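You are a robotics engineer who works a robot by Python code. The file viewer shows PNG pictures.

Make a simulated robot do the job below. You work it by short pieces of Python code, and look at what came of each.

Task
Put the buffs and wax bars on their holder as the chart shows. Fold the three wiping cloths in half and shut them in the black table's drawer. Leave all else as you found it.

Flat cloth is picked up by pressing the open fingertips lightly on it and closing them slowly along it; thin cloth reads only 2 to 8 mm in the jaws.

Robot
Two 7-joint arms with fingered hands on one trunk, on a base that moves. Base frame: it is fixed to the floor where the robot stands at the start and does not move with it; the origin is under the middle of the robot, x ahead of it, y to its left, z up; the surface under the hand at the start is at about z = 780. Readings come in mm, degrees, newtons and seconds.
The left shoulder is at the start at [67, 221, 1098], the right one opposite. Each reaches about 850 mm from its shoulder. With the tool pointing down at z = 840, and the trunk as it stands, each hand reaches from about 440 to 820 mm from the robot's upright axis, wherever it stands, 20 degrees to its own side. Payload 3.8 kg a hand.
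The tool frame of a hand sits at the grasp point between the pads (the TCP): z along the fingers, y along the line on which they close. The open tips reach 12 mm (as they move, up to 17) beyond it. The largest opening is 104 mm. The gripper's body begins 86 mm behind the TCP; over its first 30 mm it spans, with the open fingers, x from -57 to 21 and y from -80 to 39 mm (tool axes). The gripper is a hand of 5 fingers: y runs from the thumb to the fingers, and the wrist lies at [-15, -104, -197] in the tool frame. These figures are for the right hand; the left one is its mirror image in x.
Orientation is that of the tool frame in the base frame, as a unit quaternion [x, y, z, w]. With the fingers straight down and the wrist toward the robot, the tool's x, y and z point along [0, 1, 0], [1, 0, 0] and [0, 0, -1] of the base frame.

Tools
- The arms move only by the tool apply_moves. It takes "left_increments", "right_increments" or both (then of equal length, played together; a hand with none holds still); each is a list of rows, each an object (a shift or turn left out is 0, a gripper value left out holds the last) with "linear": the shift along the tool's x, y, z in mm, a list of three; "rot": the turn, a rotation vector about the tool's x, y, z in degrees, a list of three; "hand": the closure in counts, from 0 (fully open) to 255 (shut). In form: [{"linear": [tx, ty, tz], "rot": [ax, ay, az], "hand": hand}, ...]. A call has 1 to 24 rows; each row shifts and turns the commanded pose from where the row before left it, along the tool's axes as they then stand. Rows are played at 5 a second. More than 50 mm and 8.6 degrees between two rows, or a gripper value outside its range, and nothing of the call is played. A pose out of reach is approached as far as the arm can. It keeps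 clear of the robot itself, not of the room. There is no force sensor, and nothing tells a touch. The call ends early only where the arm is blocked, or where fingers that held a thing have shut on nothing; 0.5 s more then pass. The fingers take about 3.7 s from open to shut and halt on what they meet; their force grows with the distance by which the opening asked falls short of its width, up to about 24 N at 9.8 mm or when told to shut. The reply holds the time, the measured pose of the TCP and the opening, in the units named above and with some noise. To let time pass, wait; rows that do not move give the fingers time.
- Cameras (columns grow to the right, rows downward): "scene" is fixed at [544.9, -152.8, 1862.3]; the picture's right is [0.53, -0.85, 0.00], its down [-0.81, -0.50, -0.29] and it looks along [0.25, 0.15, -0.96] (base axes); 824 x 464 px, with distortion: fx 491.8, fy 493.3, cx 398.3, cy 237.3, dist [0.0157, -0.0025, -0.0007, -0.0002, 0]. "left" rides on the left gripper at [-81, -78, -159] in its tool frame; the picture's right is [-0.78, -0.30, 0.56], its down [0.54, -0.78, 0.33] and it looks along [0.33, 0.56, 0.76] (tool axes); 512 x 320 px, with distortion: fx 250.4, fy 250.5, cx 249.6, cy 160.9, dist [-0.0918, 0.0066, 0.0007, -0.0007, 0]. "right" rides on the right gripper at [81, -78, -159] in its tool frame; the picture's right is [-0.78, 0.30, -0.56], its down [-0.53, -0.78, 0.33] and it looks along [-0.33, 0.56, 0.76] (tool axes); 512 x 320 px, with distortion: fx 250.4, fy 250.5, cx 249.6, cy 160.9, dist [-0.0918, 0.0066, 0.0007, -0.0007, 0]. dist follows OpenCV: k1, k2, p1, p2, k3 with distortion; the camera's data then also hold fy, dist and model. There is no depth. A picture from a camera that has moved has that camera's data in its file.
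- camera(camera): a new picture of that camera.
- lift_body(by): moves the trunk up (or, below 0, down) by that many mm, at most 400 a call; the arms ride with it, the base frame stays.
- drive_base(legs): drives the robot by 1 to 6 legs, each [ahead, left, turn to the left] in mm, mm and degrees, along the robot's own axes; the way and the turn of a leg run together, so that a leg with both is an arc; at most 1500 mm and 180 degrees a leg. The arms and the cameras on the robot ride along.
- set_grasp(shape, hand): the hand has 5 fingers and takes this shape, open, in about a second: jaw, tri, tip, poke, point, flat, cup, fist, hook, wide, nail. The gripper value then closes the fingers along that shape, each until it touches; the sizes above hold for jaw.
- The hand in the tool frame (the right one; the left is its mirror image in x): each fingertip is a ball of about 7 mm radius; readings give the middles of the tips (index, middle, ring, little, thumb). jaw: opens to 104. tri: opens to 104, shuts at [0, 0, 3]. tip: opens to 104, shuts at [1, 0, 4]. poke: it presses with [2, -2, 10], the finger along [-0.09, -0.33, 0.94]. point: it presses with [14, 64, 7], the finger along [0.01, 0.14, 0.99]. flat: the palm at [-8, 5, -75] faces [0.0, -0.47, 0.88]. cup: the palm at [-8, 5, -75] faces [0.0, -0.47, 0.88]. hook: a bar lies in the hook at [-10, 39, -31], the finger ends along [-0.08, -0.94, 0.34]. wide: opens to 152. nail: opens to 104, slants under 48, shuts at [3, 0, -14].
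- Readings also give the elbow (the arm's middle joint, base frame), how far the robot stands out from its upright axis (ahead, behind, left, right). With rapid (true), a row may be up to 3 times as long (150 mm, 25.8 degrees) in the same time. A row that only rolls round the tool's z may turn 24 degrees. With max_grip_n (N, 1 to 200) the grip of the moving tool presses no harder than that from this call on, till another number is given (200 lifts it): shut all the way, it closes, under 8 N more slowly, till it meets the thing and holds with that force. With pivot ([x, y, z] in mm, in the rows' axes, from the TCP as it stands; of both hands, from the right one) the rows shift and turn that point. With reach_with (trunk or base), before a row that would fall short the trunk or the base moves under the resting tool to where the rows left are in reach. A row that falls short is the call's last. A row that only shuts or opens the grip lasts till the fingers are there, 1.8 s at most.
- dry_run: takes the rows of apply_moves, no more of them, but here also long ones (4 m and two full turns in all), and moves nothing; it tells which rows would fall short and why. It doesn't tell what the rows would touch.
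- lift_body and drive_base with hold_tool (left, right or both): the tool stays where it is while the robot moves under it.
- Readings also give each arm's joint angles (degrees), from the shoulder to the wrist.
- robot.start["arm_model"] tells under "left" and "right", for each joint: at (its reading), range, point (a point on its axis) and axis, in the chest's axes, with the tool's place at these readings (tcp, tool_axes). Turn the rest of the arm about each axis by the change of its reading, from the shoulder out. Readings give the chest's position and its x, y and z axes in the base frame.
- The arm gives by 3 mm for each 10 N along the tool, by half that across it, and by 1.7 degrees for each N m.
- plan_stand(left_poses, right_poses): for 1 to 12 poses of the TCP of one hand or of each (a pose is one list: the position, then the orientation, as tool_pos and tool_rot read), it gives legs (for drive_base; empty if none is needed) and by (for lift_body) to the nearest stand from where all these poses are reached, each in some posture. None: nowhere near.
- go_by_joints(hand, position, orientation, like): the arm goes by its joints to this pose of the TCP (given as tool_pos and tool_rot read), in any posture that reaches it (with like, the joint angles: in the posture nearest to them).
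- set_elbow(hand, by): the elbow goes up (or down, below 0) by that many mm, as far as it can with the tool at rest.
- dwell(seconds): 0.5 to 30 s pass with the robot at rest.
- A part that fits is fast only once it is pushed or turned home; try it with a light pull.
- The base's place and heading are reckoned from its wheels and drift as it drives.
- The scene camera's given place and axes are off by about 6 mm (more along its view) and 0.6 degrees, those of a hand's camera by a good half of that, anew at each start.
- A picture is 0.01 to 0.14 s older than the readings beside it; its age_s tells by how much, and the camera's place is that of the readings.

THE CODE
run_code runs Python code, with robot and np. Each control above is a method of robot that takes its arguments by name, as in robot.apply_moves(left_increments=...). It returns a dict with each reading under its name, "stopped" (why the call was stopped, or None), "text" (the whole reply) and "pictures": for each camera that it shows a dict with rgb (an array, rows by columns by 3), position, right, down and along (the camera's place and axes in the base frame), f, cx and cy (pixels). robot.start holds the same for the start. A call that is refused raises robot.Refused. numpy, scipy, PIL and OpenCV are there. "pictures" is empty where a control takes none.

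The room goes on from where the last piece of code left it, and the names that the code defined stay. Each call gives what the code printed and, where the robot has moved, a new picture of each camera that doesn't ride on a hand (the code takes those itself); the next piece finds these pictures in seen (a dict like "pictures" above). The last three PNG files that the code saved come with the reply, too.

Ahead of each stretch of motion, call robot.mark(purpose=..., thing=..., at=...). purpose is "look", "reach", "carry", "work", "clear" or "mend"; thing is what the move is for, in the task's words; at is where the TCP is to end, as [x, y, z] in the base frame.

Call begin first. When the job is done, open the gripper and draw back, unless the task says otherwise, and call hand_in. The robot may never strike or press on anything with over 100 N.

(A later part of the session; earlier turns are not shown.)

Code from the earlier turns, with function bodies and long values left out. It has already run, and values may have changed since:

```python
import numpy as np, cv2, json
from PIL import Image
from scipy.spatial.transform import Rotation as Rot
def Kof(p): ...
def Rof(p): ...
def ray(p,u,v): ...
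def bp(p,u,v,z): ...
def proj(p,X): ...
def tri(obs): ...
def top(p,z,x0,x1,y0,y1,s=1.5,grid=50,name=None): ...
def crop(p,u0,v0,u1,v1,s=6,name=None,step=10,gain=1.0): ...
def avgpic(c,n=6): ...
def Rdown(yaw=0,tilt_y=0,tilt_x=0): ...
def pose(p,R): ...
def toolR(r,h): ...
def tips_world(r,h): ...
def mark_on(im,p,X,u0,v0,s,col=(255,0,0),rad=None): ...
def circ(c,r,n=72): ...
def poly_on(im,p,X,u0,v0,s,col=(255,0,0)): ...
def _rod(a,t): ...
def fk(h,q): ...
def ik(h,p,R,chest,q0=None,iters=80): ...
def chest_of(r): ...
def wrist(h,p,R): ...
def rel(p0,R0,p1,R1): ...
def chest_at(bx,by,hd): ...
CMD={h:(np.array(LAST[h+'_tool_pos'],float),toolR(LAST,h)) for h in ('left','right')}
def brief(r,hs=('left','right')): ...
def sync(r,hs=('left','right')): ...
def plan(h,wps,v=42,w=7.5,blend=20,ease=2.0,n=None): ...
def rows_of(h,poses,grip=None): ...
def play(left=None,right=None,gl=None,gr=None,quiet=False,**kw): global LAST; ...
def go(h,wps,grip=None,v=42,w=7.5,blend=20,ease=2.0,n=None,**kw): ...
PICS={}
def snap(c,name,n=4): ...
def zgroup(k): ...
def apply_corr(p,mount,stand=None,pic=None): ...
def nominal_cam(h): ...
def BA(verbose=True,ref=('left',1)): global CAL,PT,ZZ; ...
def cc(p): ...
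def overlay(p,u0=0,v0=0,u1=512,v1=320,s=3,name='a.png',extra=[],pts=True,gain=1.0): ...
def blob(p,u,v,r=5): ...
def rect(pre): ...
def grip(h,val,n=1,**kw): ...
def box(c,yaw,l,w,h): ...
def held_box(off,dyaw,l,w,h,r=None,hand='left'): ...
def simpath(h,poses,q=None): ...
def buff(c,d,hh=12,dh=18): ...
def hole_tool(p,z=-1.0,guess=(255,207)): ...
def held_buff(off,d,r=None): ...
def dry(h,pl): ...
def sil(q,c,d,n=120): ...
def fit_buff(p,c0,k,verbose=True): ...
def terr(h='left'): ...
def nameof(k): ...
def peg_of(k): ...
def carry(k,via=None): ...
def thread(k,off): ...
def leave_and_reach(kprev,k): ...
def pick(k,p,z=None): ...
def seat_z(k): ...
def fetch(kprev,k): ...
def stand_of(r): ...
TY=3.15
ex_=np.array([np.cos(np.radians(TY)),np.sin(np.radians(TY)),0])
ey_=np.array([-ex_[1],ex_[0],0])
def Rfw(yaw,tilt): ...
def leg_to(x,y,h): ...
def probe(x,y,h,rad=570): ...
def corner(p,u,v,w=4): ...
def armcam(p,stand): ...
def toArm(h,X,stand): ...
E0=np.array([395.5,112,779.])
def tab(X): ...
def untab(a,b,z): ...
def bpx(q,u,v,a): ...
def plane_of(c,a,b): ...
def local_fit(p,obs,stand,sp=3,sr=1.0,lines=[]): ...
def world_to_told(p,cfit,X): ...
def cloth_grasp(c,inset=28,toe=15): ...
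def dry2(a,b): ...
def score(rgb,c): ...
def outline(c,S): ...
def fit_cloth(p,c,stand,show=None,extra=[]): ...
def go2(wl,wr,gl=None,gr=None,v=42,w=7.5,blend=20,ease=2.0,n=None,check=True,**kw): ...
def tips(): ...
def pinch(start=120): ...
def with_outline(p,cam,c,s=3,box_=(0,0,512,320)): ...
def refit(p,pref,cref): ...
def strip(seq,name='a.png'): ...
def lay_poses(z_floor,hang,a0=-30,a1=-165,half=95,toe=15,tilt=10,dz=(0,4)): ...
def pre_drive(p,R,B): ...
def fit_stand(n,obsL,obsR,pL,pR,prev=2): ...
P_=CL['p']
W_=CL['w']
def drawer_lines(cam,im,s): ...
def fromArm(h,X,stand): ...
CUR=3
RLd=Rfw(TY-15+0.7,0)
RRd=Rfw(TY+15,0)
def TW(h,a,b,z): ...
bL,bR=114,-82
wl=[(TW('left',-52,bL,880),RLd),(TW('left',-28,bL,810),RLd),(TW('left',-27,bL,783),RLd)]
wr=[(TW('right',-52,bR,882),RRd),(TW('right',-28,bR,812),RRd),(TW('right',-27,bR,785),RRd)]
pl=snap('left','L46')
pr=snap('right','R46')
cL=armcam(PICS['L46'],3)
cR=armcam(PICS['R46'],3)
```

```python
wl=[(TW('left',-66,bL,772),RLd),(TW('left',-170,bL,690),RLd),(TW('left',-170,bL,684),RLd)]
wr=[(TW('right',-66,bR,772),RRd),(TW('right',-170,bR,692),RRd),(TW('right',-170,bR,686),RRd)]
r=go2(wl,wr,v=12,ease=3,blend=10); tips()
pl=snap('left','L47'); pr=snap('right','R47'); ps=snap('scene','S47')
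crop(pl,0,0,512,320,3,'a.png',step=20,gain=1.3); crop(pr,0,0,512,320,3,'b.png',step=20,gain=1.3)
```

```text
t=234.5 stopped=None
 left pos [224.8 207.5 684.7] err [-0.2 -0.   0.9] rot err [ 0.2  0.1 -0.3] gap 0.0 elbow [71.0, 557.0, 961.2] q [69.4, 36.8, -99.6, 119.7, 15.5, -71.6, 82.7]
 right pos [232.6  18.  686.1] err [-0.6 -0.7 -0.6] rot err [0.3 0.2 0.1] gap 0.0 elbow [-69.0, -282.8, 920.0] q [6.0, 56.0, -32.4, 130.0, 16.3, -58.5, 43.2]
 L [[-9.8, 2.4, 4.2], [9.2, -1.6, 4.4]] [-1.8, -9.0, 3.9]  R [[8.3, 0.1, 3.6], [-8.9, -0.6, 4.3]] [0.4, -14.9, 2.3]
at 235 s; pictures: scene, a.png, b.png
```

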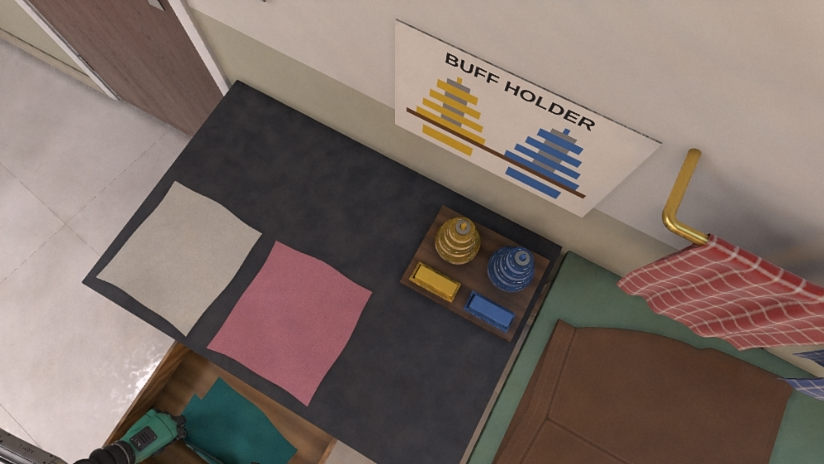

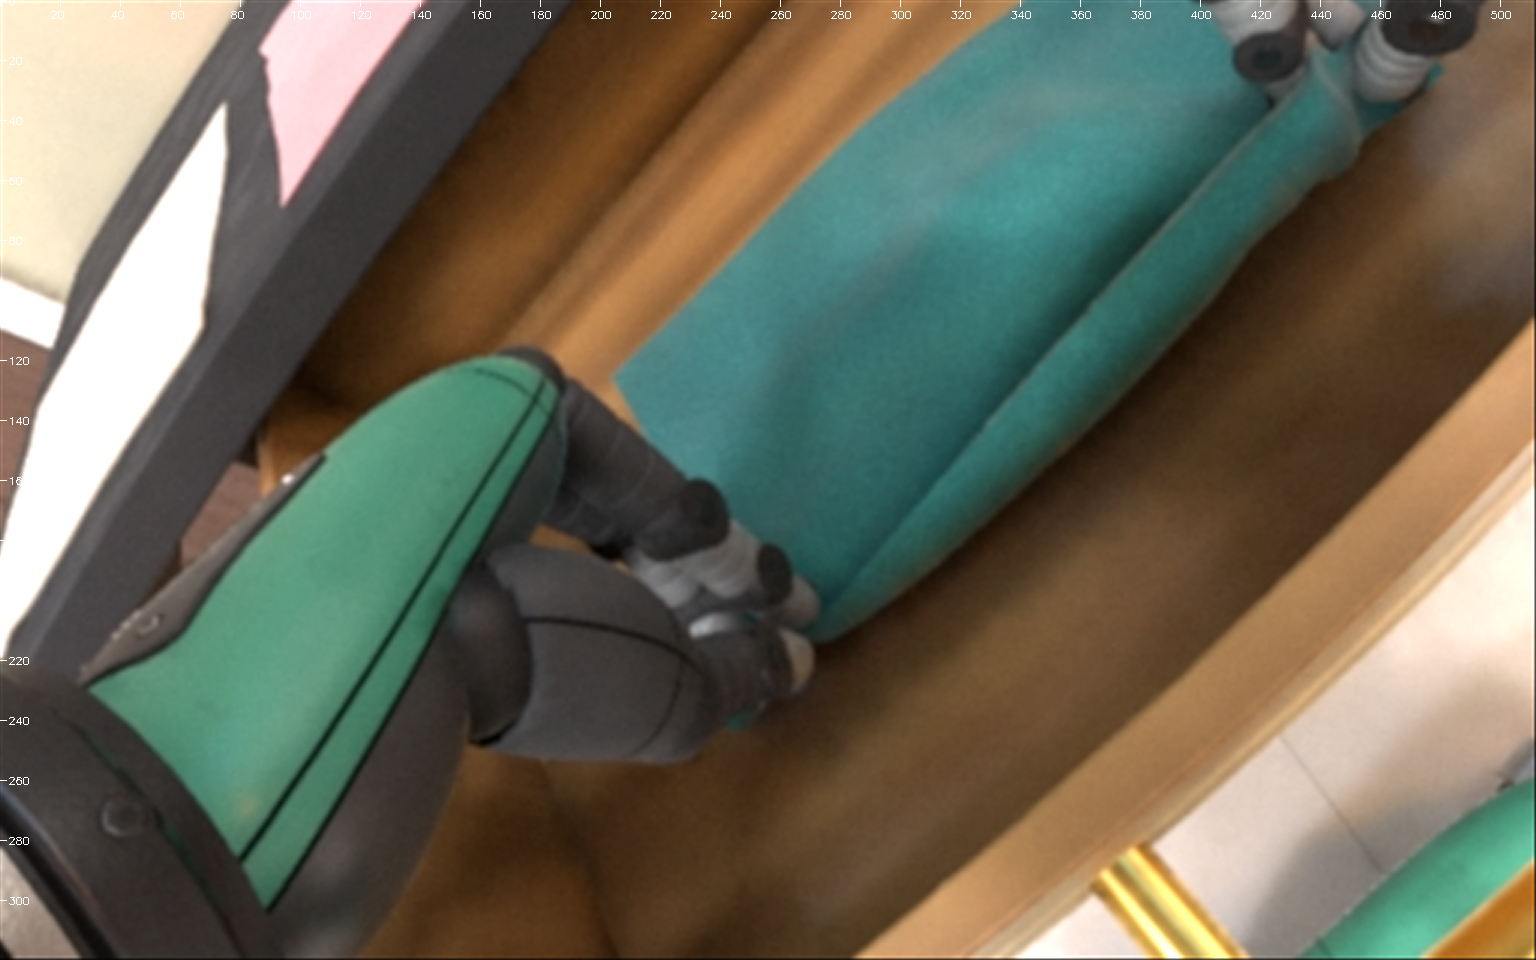

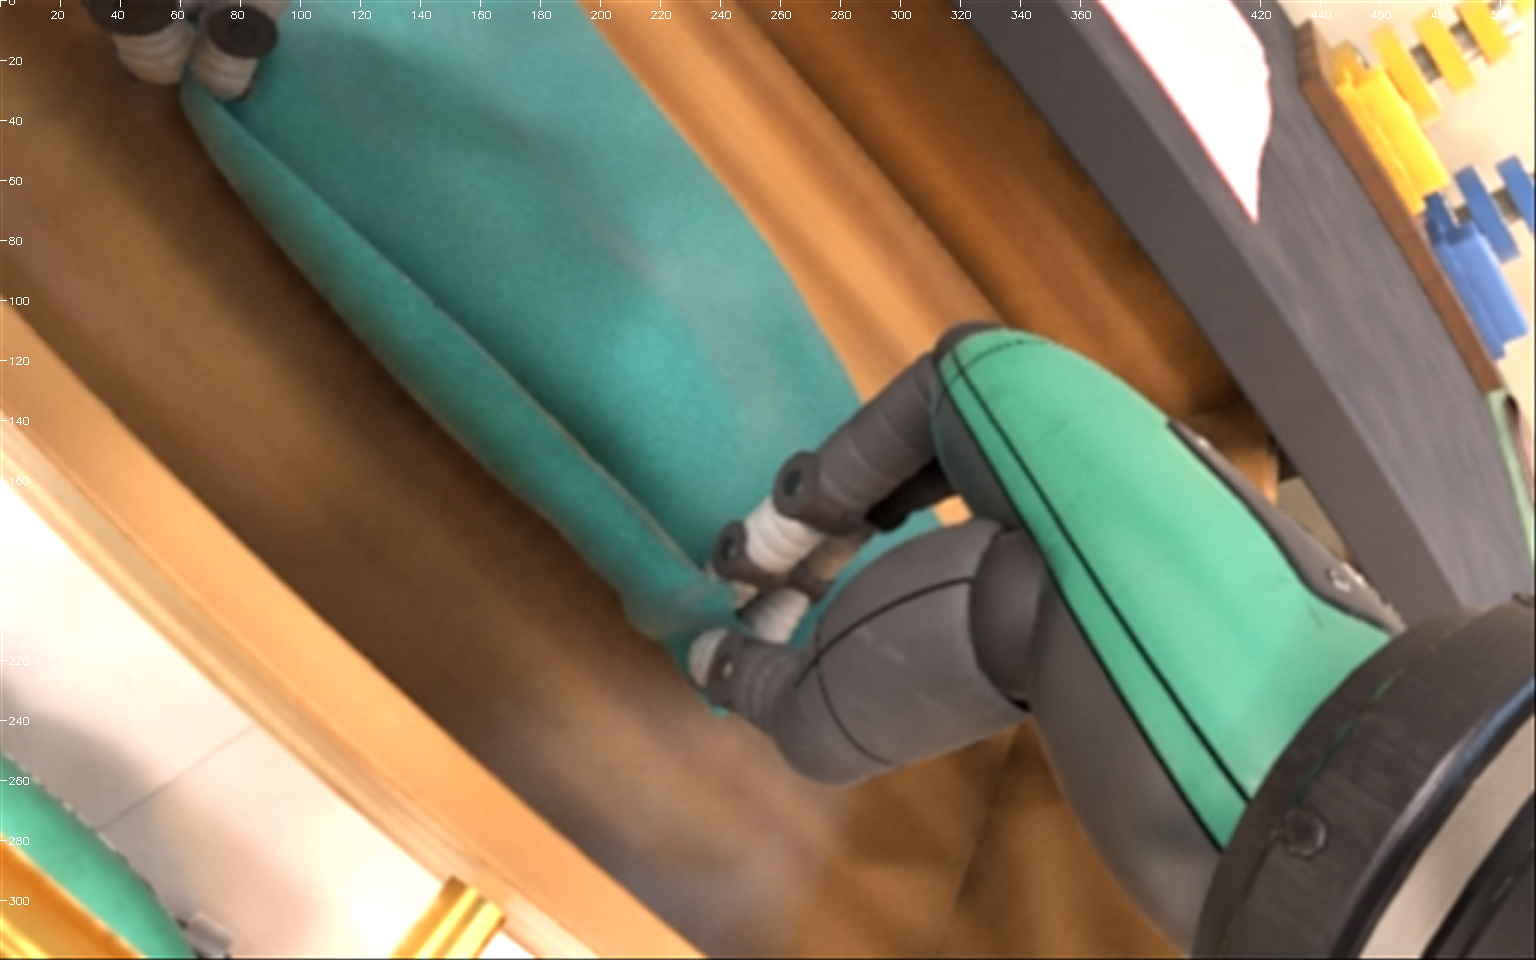

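```python
def ttop(cam,z,a0,a1,b0,b1,s=2.5,grid=25,gain=1.0):
    """top view in table coordinates"""
    A=a1-np.arange(int((a1-a0)*s))/s; B=b1-np.arange(int((b1-b0)*s))/s
    BB,AA=np.meshgrid(B,A); X=np.c_[np.array(E0[:2])+AA.ravel()[:,None]*np.array(ex_[:2])+BB.ravel()[:,None]*np.array(ey_[:2]),np.full(AA.size,z)]
    uv=proj(cam,X).astype(np.float32); d=X-cam['position']; bad=(d@cam['along'])<0.5*np.linalg.norm(d,axis=1); uv[bad]=-10
    im=cv2.remap(cam['rgb'],uv[:,0].reshape(AA.shape),uv[:,1].reshape(AA.shape),cv2.INTER_CUBIC)
    im=np.clip(im.astype(np.float32)*gain,0,255).astype(np.uint8); ov=im.copy()
    for x in range(int(np.ceil(a0/grid))*grid,int(a1)+1,grid):
        r_=int(round((a1-x)*s)); cv2.line(ov,(0,r_),(im.shape[1],r_),(255,255,255),1)
    for y in range(int(np.ceil(b0/grid))*grid,int(b1)+1,grid):
        c=int(round((b1-y)*s)); cv2.line(ov,(c,0),(c,im.shape[0]),(255,255,255),1)
    im=cv2.addWeighted(im,0.82,ov,0.18,0)
    for x in range(int(np.ceil(a0/grid))*grid,int(a1)+1,grid): cv2.putText(im,str(x),(2,int(round((a1-x)*s))-2),0,0.45,(255,255,0),1)
    for y in range(int(np.ceil(b0/grid))*grid,int(b1)+1,grid): cv2.putText(im,str(y),(int(round((b1-y)*s))+2,12),0,0.45,(255,255,0),1)
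    return im
Image.fromarray(ttop(cc(ps),670,-260,30,-220,220,3,gain=2.0)).save('s.png')
```

```text
at 235 s; pictures: s.png
```

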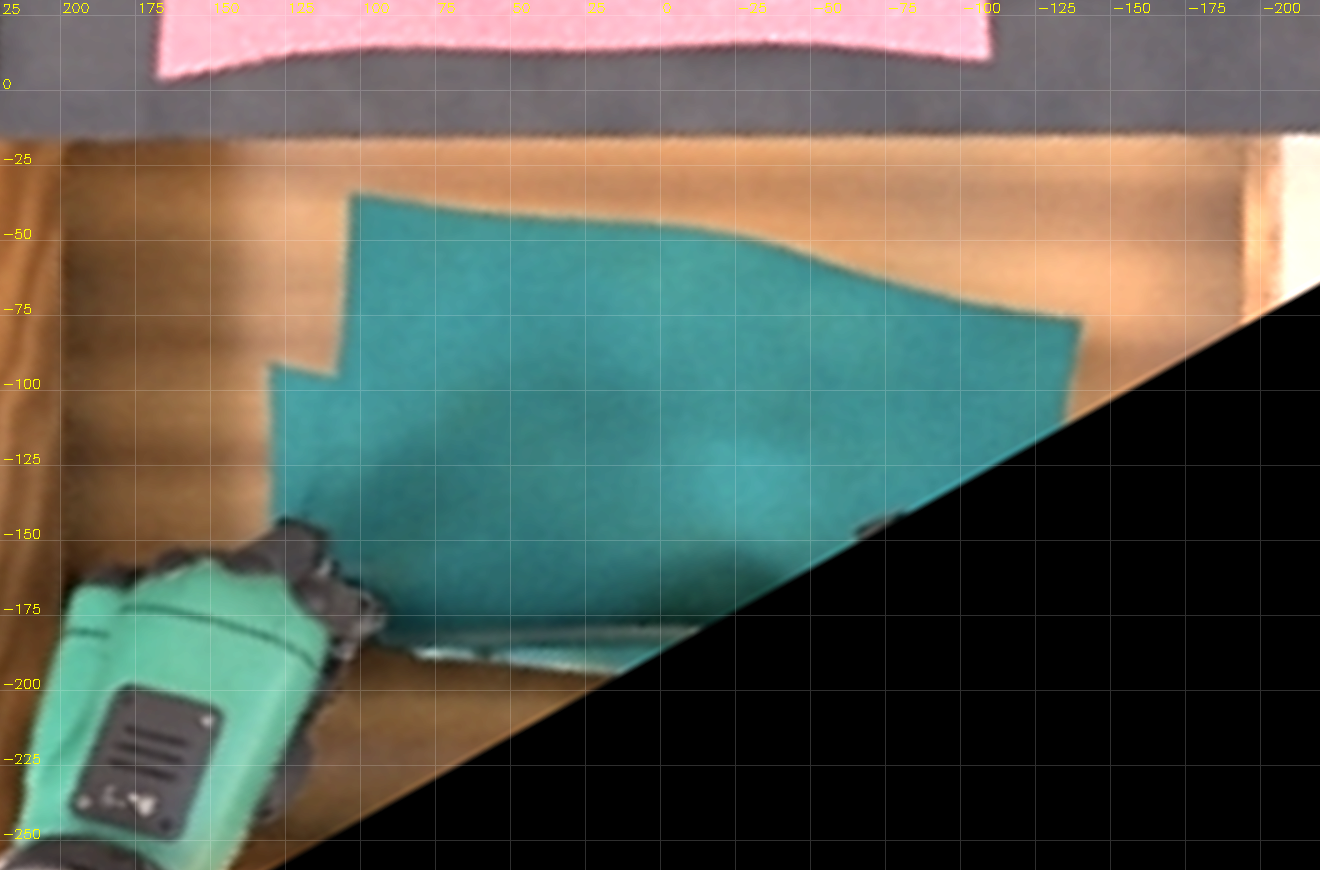

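```python
robot.mark(purpose='clear',thing='teal wiping cloth',at=list(TW('left',-165,bL,722)))
r=play(left=[CMD['left']],right=[CMD['right']],gl=180,gr=180); tips()
r=go2([(CMD['left'][0]+[0,0,38],RLd)],[(CMD['right'][0]+[0,0,38],RRd)],v=10); tips()
pl=snap('left','L48'); pr=snap('right','R48'); ps=snap('scene','S48')
crop(pl,0,0,512,320,3,'a.png',step=20,gain=1.3); crop(pr,0,0,512,320,3,'b.png',step=20,gain=1.3)
Image.fromarray(ttop(cc(ps),670,-260,30,-220,220,3,gain=2.0)).save('s.png')
```

```text
t=236.0 stopped=None
 left pos [225.  207.7 684.4] err [-0.   0.2  0.6] rot err [ 0.2  0.1 -0.3] gap 32.1 elbow [71.0, 557.0, 961.2] q [69.4, 36.8, -99.6, 119.6, 15.5, -71.5, 82.7]
 right pos [232.7  18.1 686.3] err [-0.5 -0.6 -0.4] rot err [0.3 0.2 0.1] gap 32.1 elbow [-69.0, -282.8, 920.0] q [6.1, 56.0, -32.4, 130.0, 16.4, -58.5, 43.1]
 L [[-9.4, 23.7, 4.3], [7.8, 22.8, 4.5]] [-0.6, -23.7, 3.9]  R [[7.6, 21.4, 3.3], [-8.9, 22.1, 4.2]] [0.3, -22.6, 3.4]
t=237.7 stopped=None
 left pos [224.6 208.1 722.2] err [-0.4  0.6  0.4] rot err [ 0.2  0.1 -0.3] gap 32.1 elbow [74.0, 563.0, 972.8] q [71.8, 38.3, -96.5, 124.5, 19.8, -75.5, 80.7]
 right pos [233.   18.  724.9] err [-0.2 -0.7  0.2] rot err [0.3 0.2 0.1] gap 32.1 elbow [-61.9, -290.1, 932.0] q [7.7, 58.5, -29.4, 135.1, 21.1, -63.3, 43.3]
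 L [[-9.4, 23.7, 4.3], [7.8, 22.8, 4.5]] [-0.6, -23.7, 3.9]  R [[7.6, 21.4, 3.3], [-8.4, 21.2, 3.7]] [0.3, -22.6, 3.4]
at 238 s; pictures: scene, a.png, b.png, s.png
```

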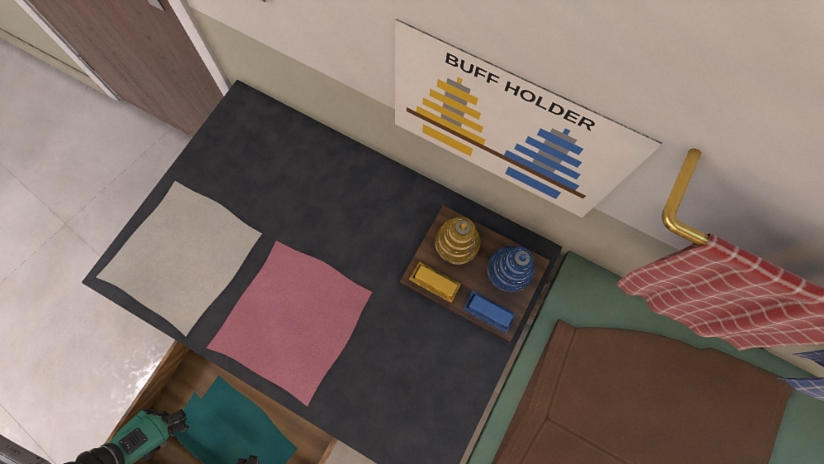

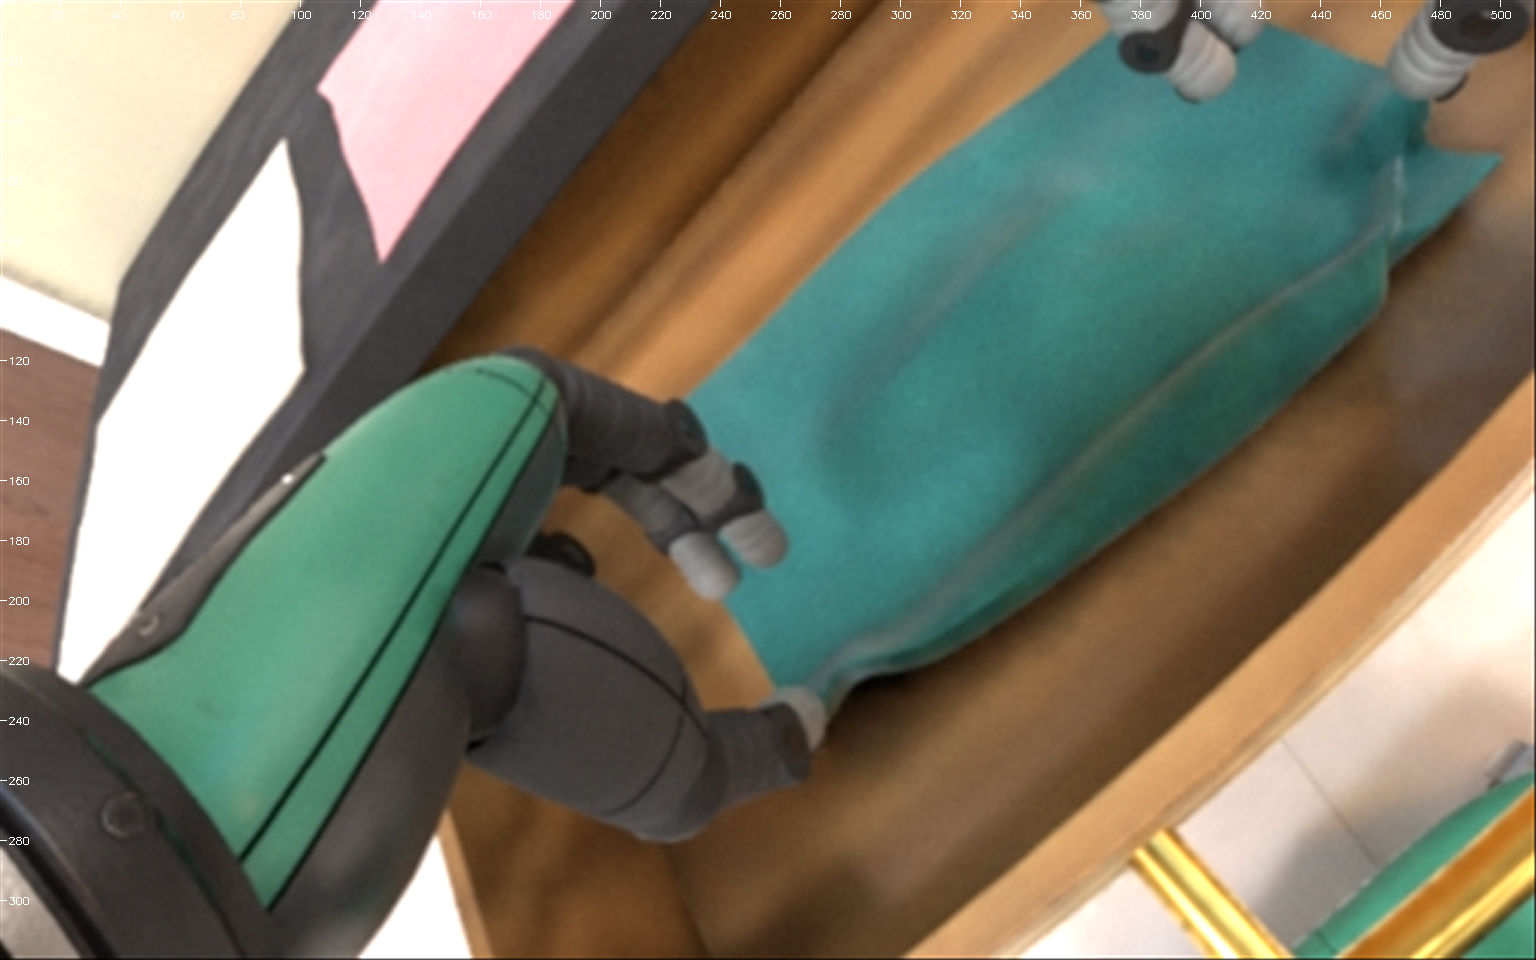

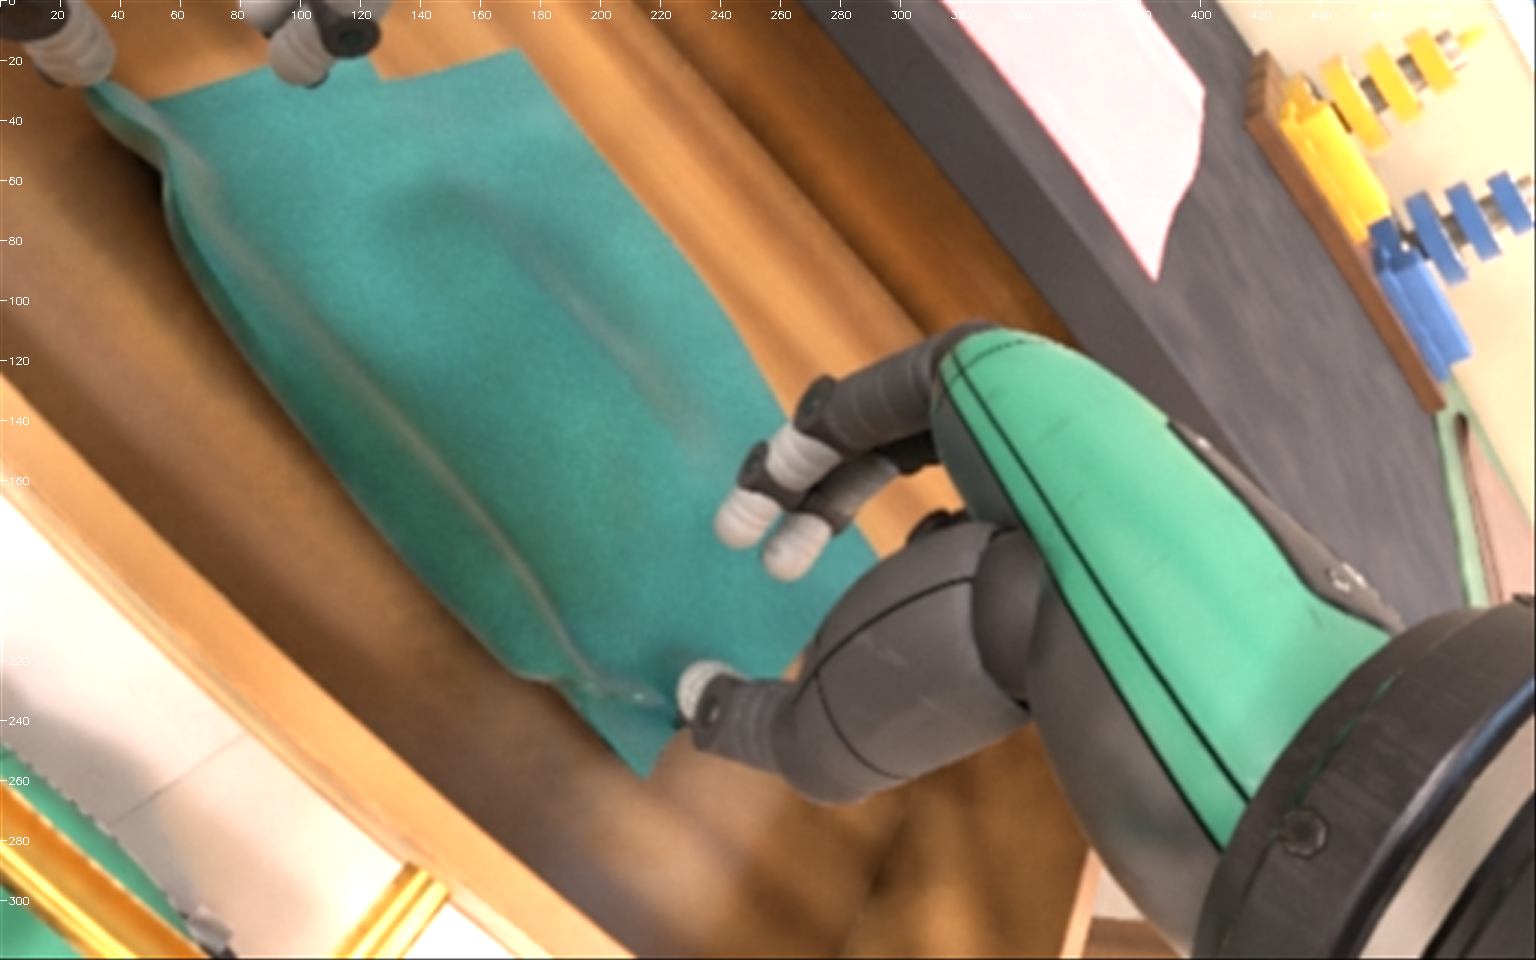

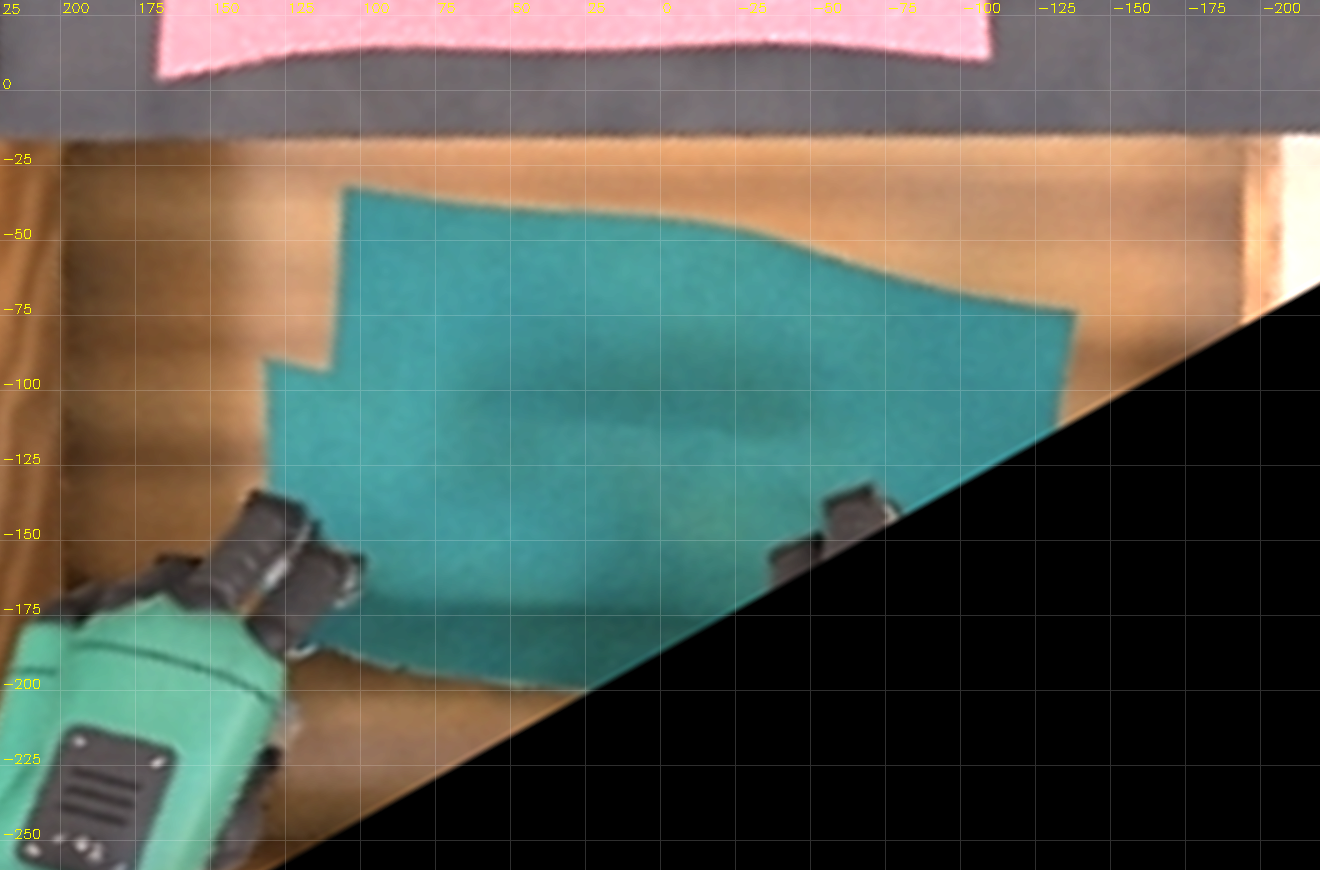

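```python
cL=armcam(PICS['L48'],3); cR=armcam(PICS['R48'],3)
Image.fromarray(np.vstack([ttop(cL,670,-250,-10,-200,200,2.6,gain=1.3),ttop(cR,670,-250,-10,-200,200,2.6,gain=1.3)])).save('t.png')
for n,a,b in [('foldR',(500.5,52.5),(215.5,259)),('kinkL',(284,228),(54,60)),('pleat',(465,77),(197,229))]:
    X,res=tri([(cL,*a),(cR,*b)]); print(n,np.round(tab(X),1),np.round(res,1))
X,res=tri([(cc(ps),*proj(cc(ps),untab(-32,105.5,670))[0]),(cR,172.5,16)]); print('FL',tab(X),res)
```

```text
foldR [-204.2 -107.   669.1] [1.8 1.8]
kinkL [-166.5  126.4  645.4] [0.1 0.1]
pleat [-194.1  -78.2  664.1] [1.9 1.9]
FL [-32.3 106.5 669.4] [0.810280329132565, 0.8102803291324776]
at 238 s; pictures: t.png
```

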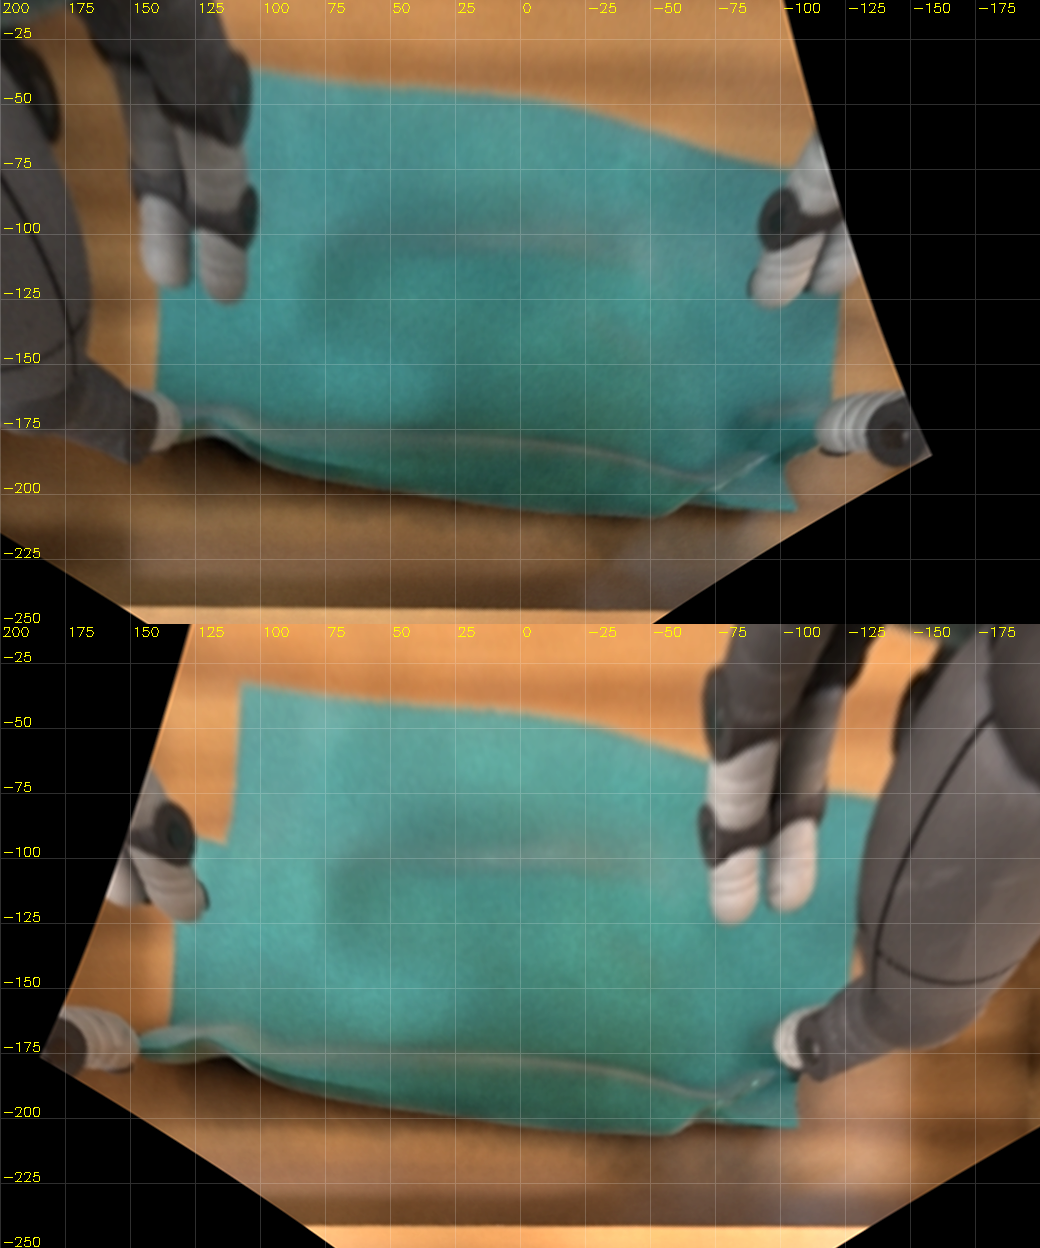

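```python
FLt=np.array([-32,106.]);FRt=np.array([-73,-138.]);NLb=np.array([-90,131.]);NRb=np.array([-93,-115.])
def rigid2(A,B):
    A=np.array(A);B=np.array(B); a=A[1]-A[0]; b=B[1]-B[0]; th=np.arctan2(b[1],b[0])-np.arctan2(a[1],a[0]); c,s=np.cos(th),np.sin(th); M=np.array([[c,-s],[s,c]])
    return (lambda X: M@(np.array(X)-A.mean(0))+B.mean(0)),np.degrees(th)
T2,th=rigid2([FLt,FRt],[NLb,NRb]); sL=np.array([-120,88.]); sR=np.array([-135,-97.])
print(th,T2(sL),T2(sR))
robot.mark(purpose='mend',thing='teal wiping cloth (even out the fold)',at=list(TW('left',*T2(sL),678)))
wl=[(TW('left',-128,92,712),RLd),(TW('left',*sL,695),RLd),(TW('left',*sL,677.5),RLd)]
wr=[(TW('right',-140,-95,714),RRd),(TW('right',*sR,698),RRd),(TW('right',*sR,680.3),RRd)]
r=go2(wl,wr,gl=222,gr=222,v=10,ease=3,blend=10); tips()
pl=snap('left','L49'); pr=snap('right','R49')
crop(pl,0,0,512,320,3,'a.png',step=20,gain=1.3); crop(pr,0,0,512,320,3,'b.png',step=20,gain=1.3)
```

```text
8.839768351002665 [-174.2  100.4] [-160.6  -84.7]
t=240.4 stopped=None
 left pos [276.  185.  678.6] err [-0.6  0.1  1.3] rot err [ 0.3 -0.  -0.3] gap 12.0 elbow [90.0, 527.0, 956.9] q [70.3, 29.9, -96.5, 108.0, 19.9, -67.7, 78.4]
 right pos [268.7   5.1 681.9] err [-0.3 -0.6  0.9] rot err [0.3 0.1 0.1] gap 13.2 elbow [-55.1, -276.9, 914.9] q [10.8, 54.3, -31.8, 123.5, 21.8, -56.5, 37.9]
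 L [[-8.8, 14.3, 4.1], [9.0, 13.7, 3.7]] [0.4, -14.3, 3.2]  R [[7.9, 12.5, 4.6], [-9.8, 14.1, 4.1]] [0.2, -14.8, 3.0]
at 240 s; pictures: scene, a.png, b.png
```

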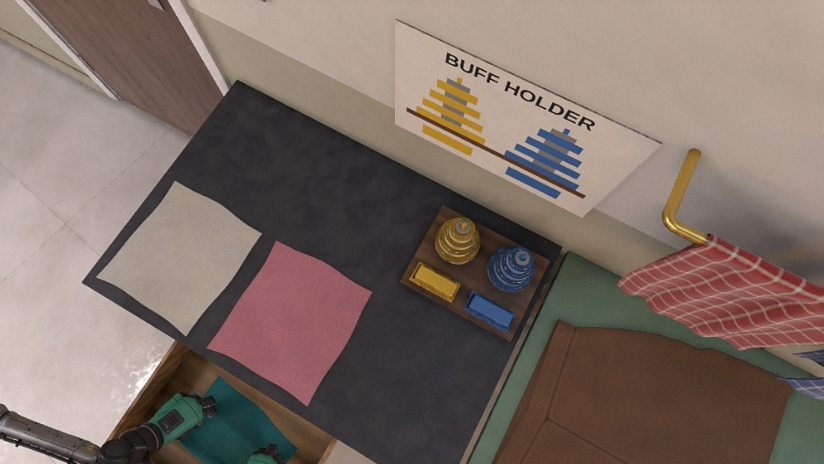

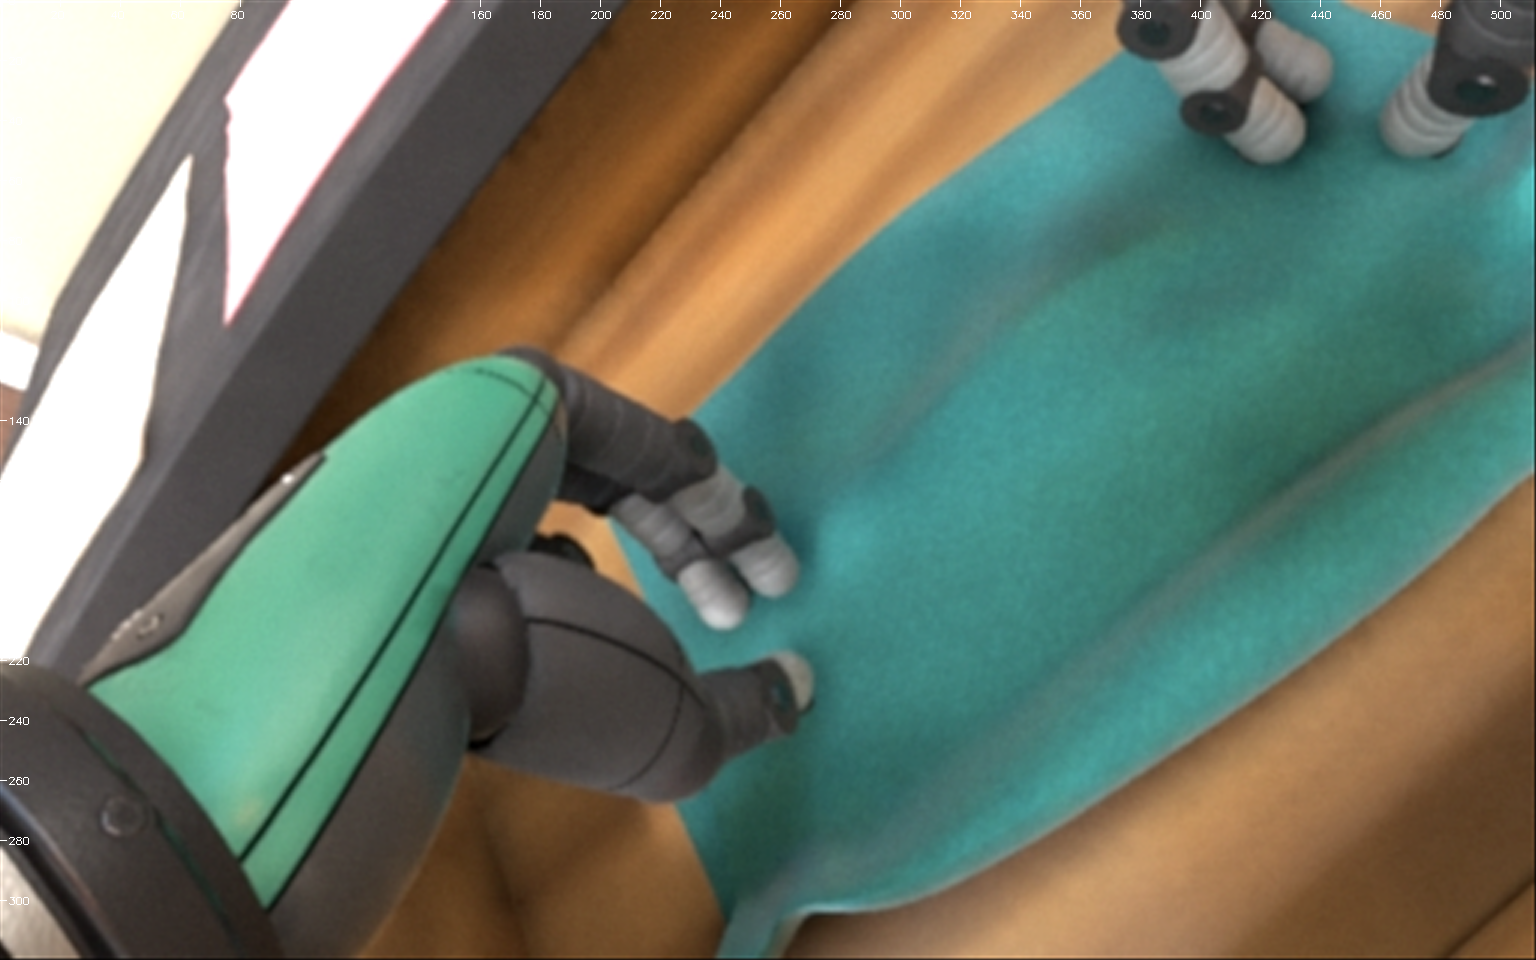

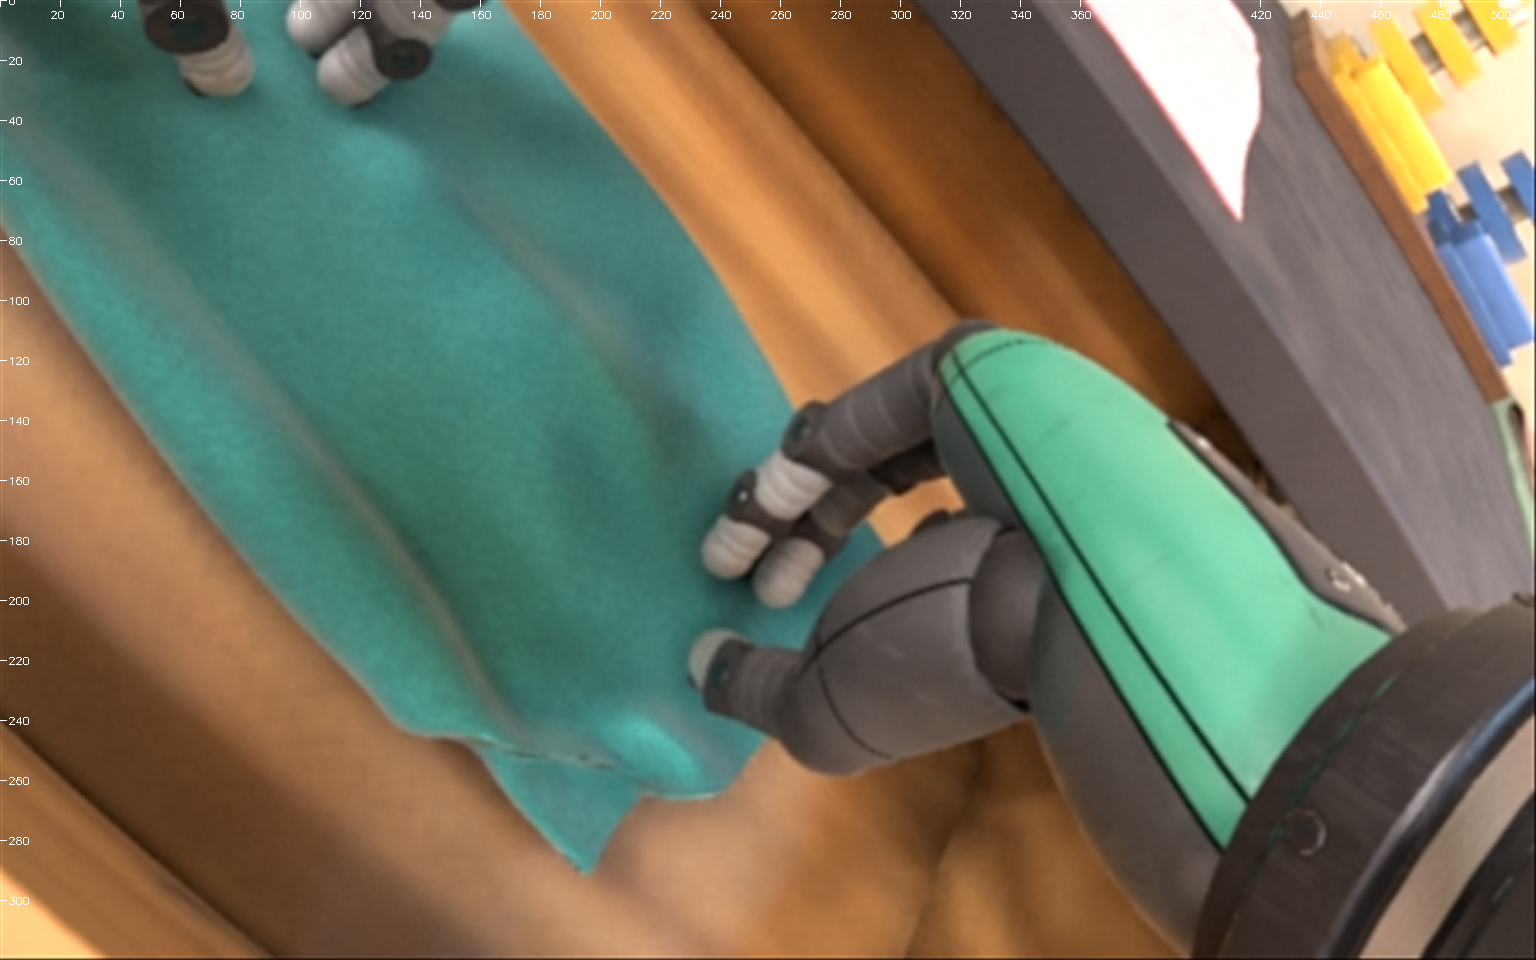

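```python
eL,eR=T2(sL),T2(sR); zL,zR=676.7,679.5
f_=0.35
wl=[(TW('left',*(sL+(eL-sL)*0.03),zL),RLd),(TW('left',*(sL+(eL-sL)*f_),zL),RLd)]
wr=[(TW('right',*(sR+(eR-sR)*0.03),zR),RRd),(TW('right',*(sR+(eR-sR)*f_),zR),RRd)]
r=go2(wl,wr,v=4,ease=2,blend=0); tips()
pl=snap('left','L50'); pr=snap('right','R50'); ps=snap('scene','S50')
crop(pl,0,0,512,320,3,'a.png',step=20,gain=1.3); crop(pr,0,0,512,320,3,'b.png',step=20,gain=1.3)
Image.fromarray(ttop(cc(ps),670,-260,30,-220,220,3,gain=2.0)).save('s.png')
```

```text
t=242.2 stopped=None
 left pos [257.1 188.  678.3] err [-0.3  0.   1.8] rot err [ 0.3 -0.2 -0.3] gap 12.5 elbow [84.8, 534.0, 956.1] q [69.7, 31.5, -97.7, 111.6, 17.9, -69.3, 80.5]
 right pos [259.7   8.8 681.9] err [-0.1 -0.7  1.7] rot err [0.3 0.1 0.1] gap 11.3 elbow [-59.0, -277.0, 914.9] q [9.5, 54.4, -31.8, 125.0, 20.3, -56.9, 39.0]
 L [[-8.8, 14.3, 4.1], [9.0, 13.7, 3.7]] [0.0, -14.6, 3.0]  R [[8.4, 14.1, 4.2], [-9.6, 13.1, 3.7]] [-1.5, -14.5, 3.5]
at 242 s; pictures: scene, a.png, b.png, s.png
```

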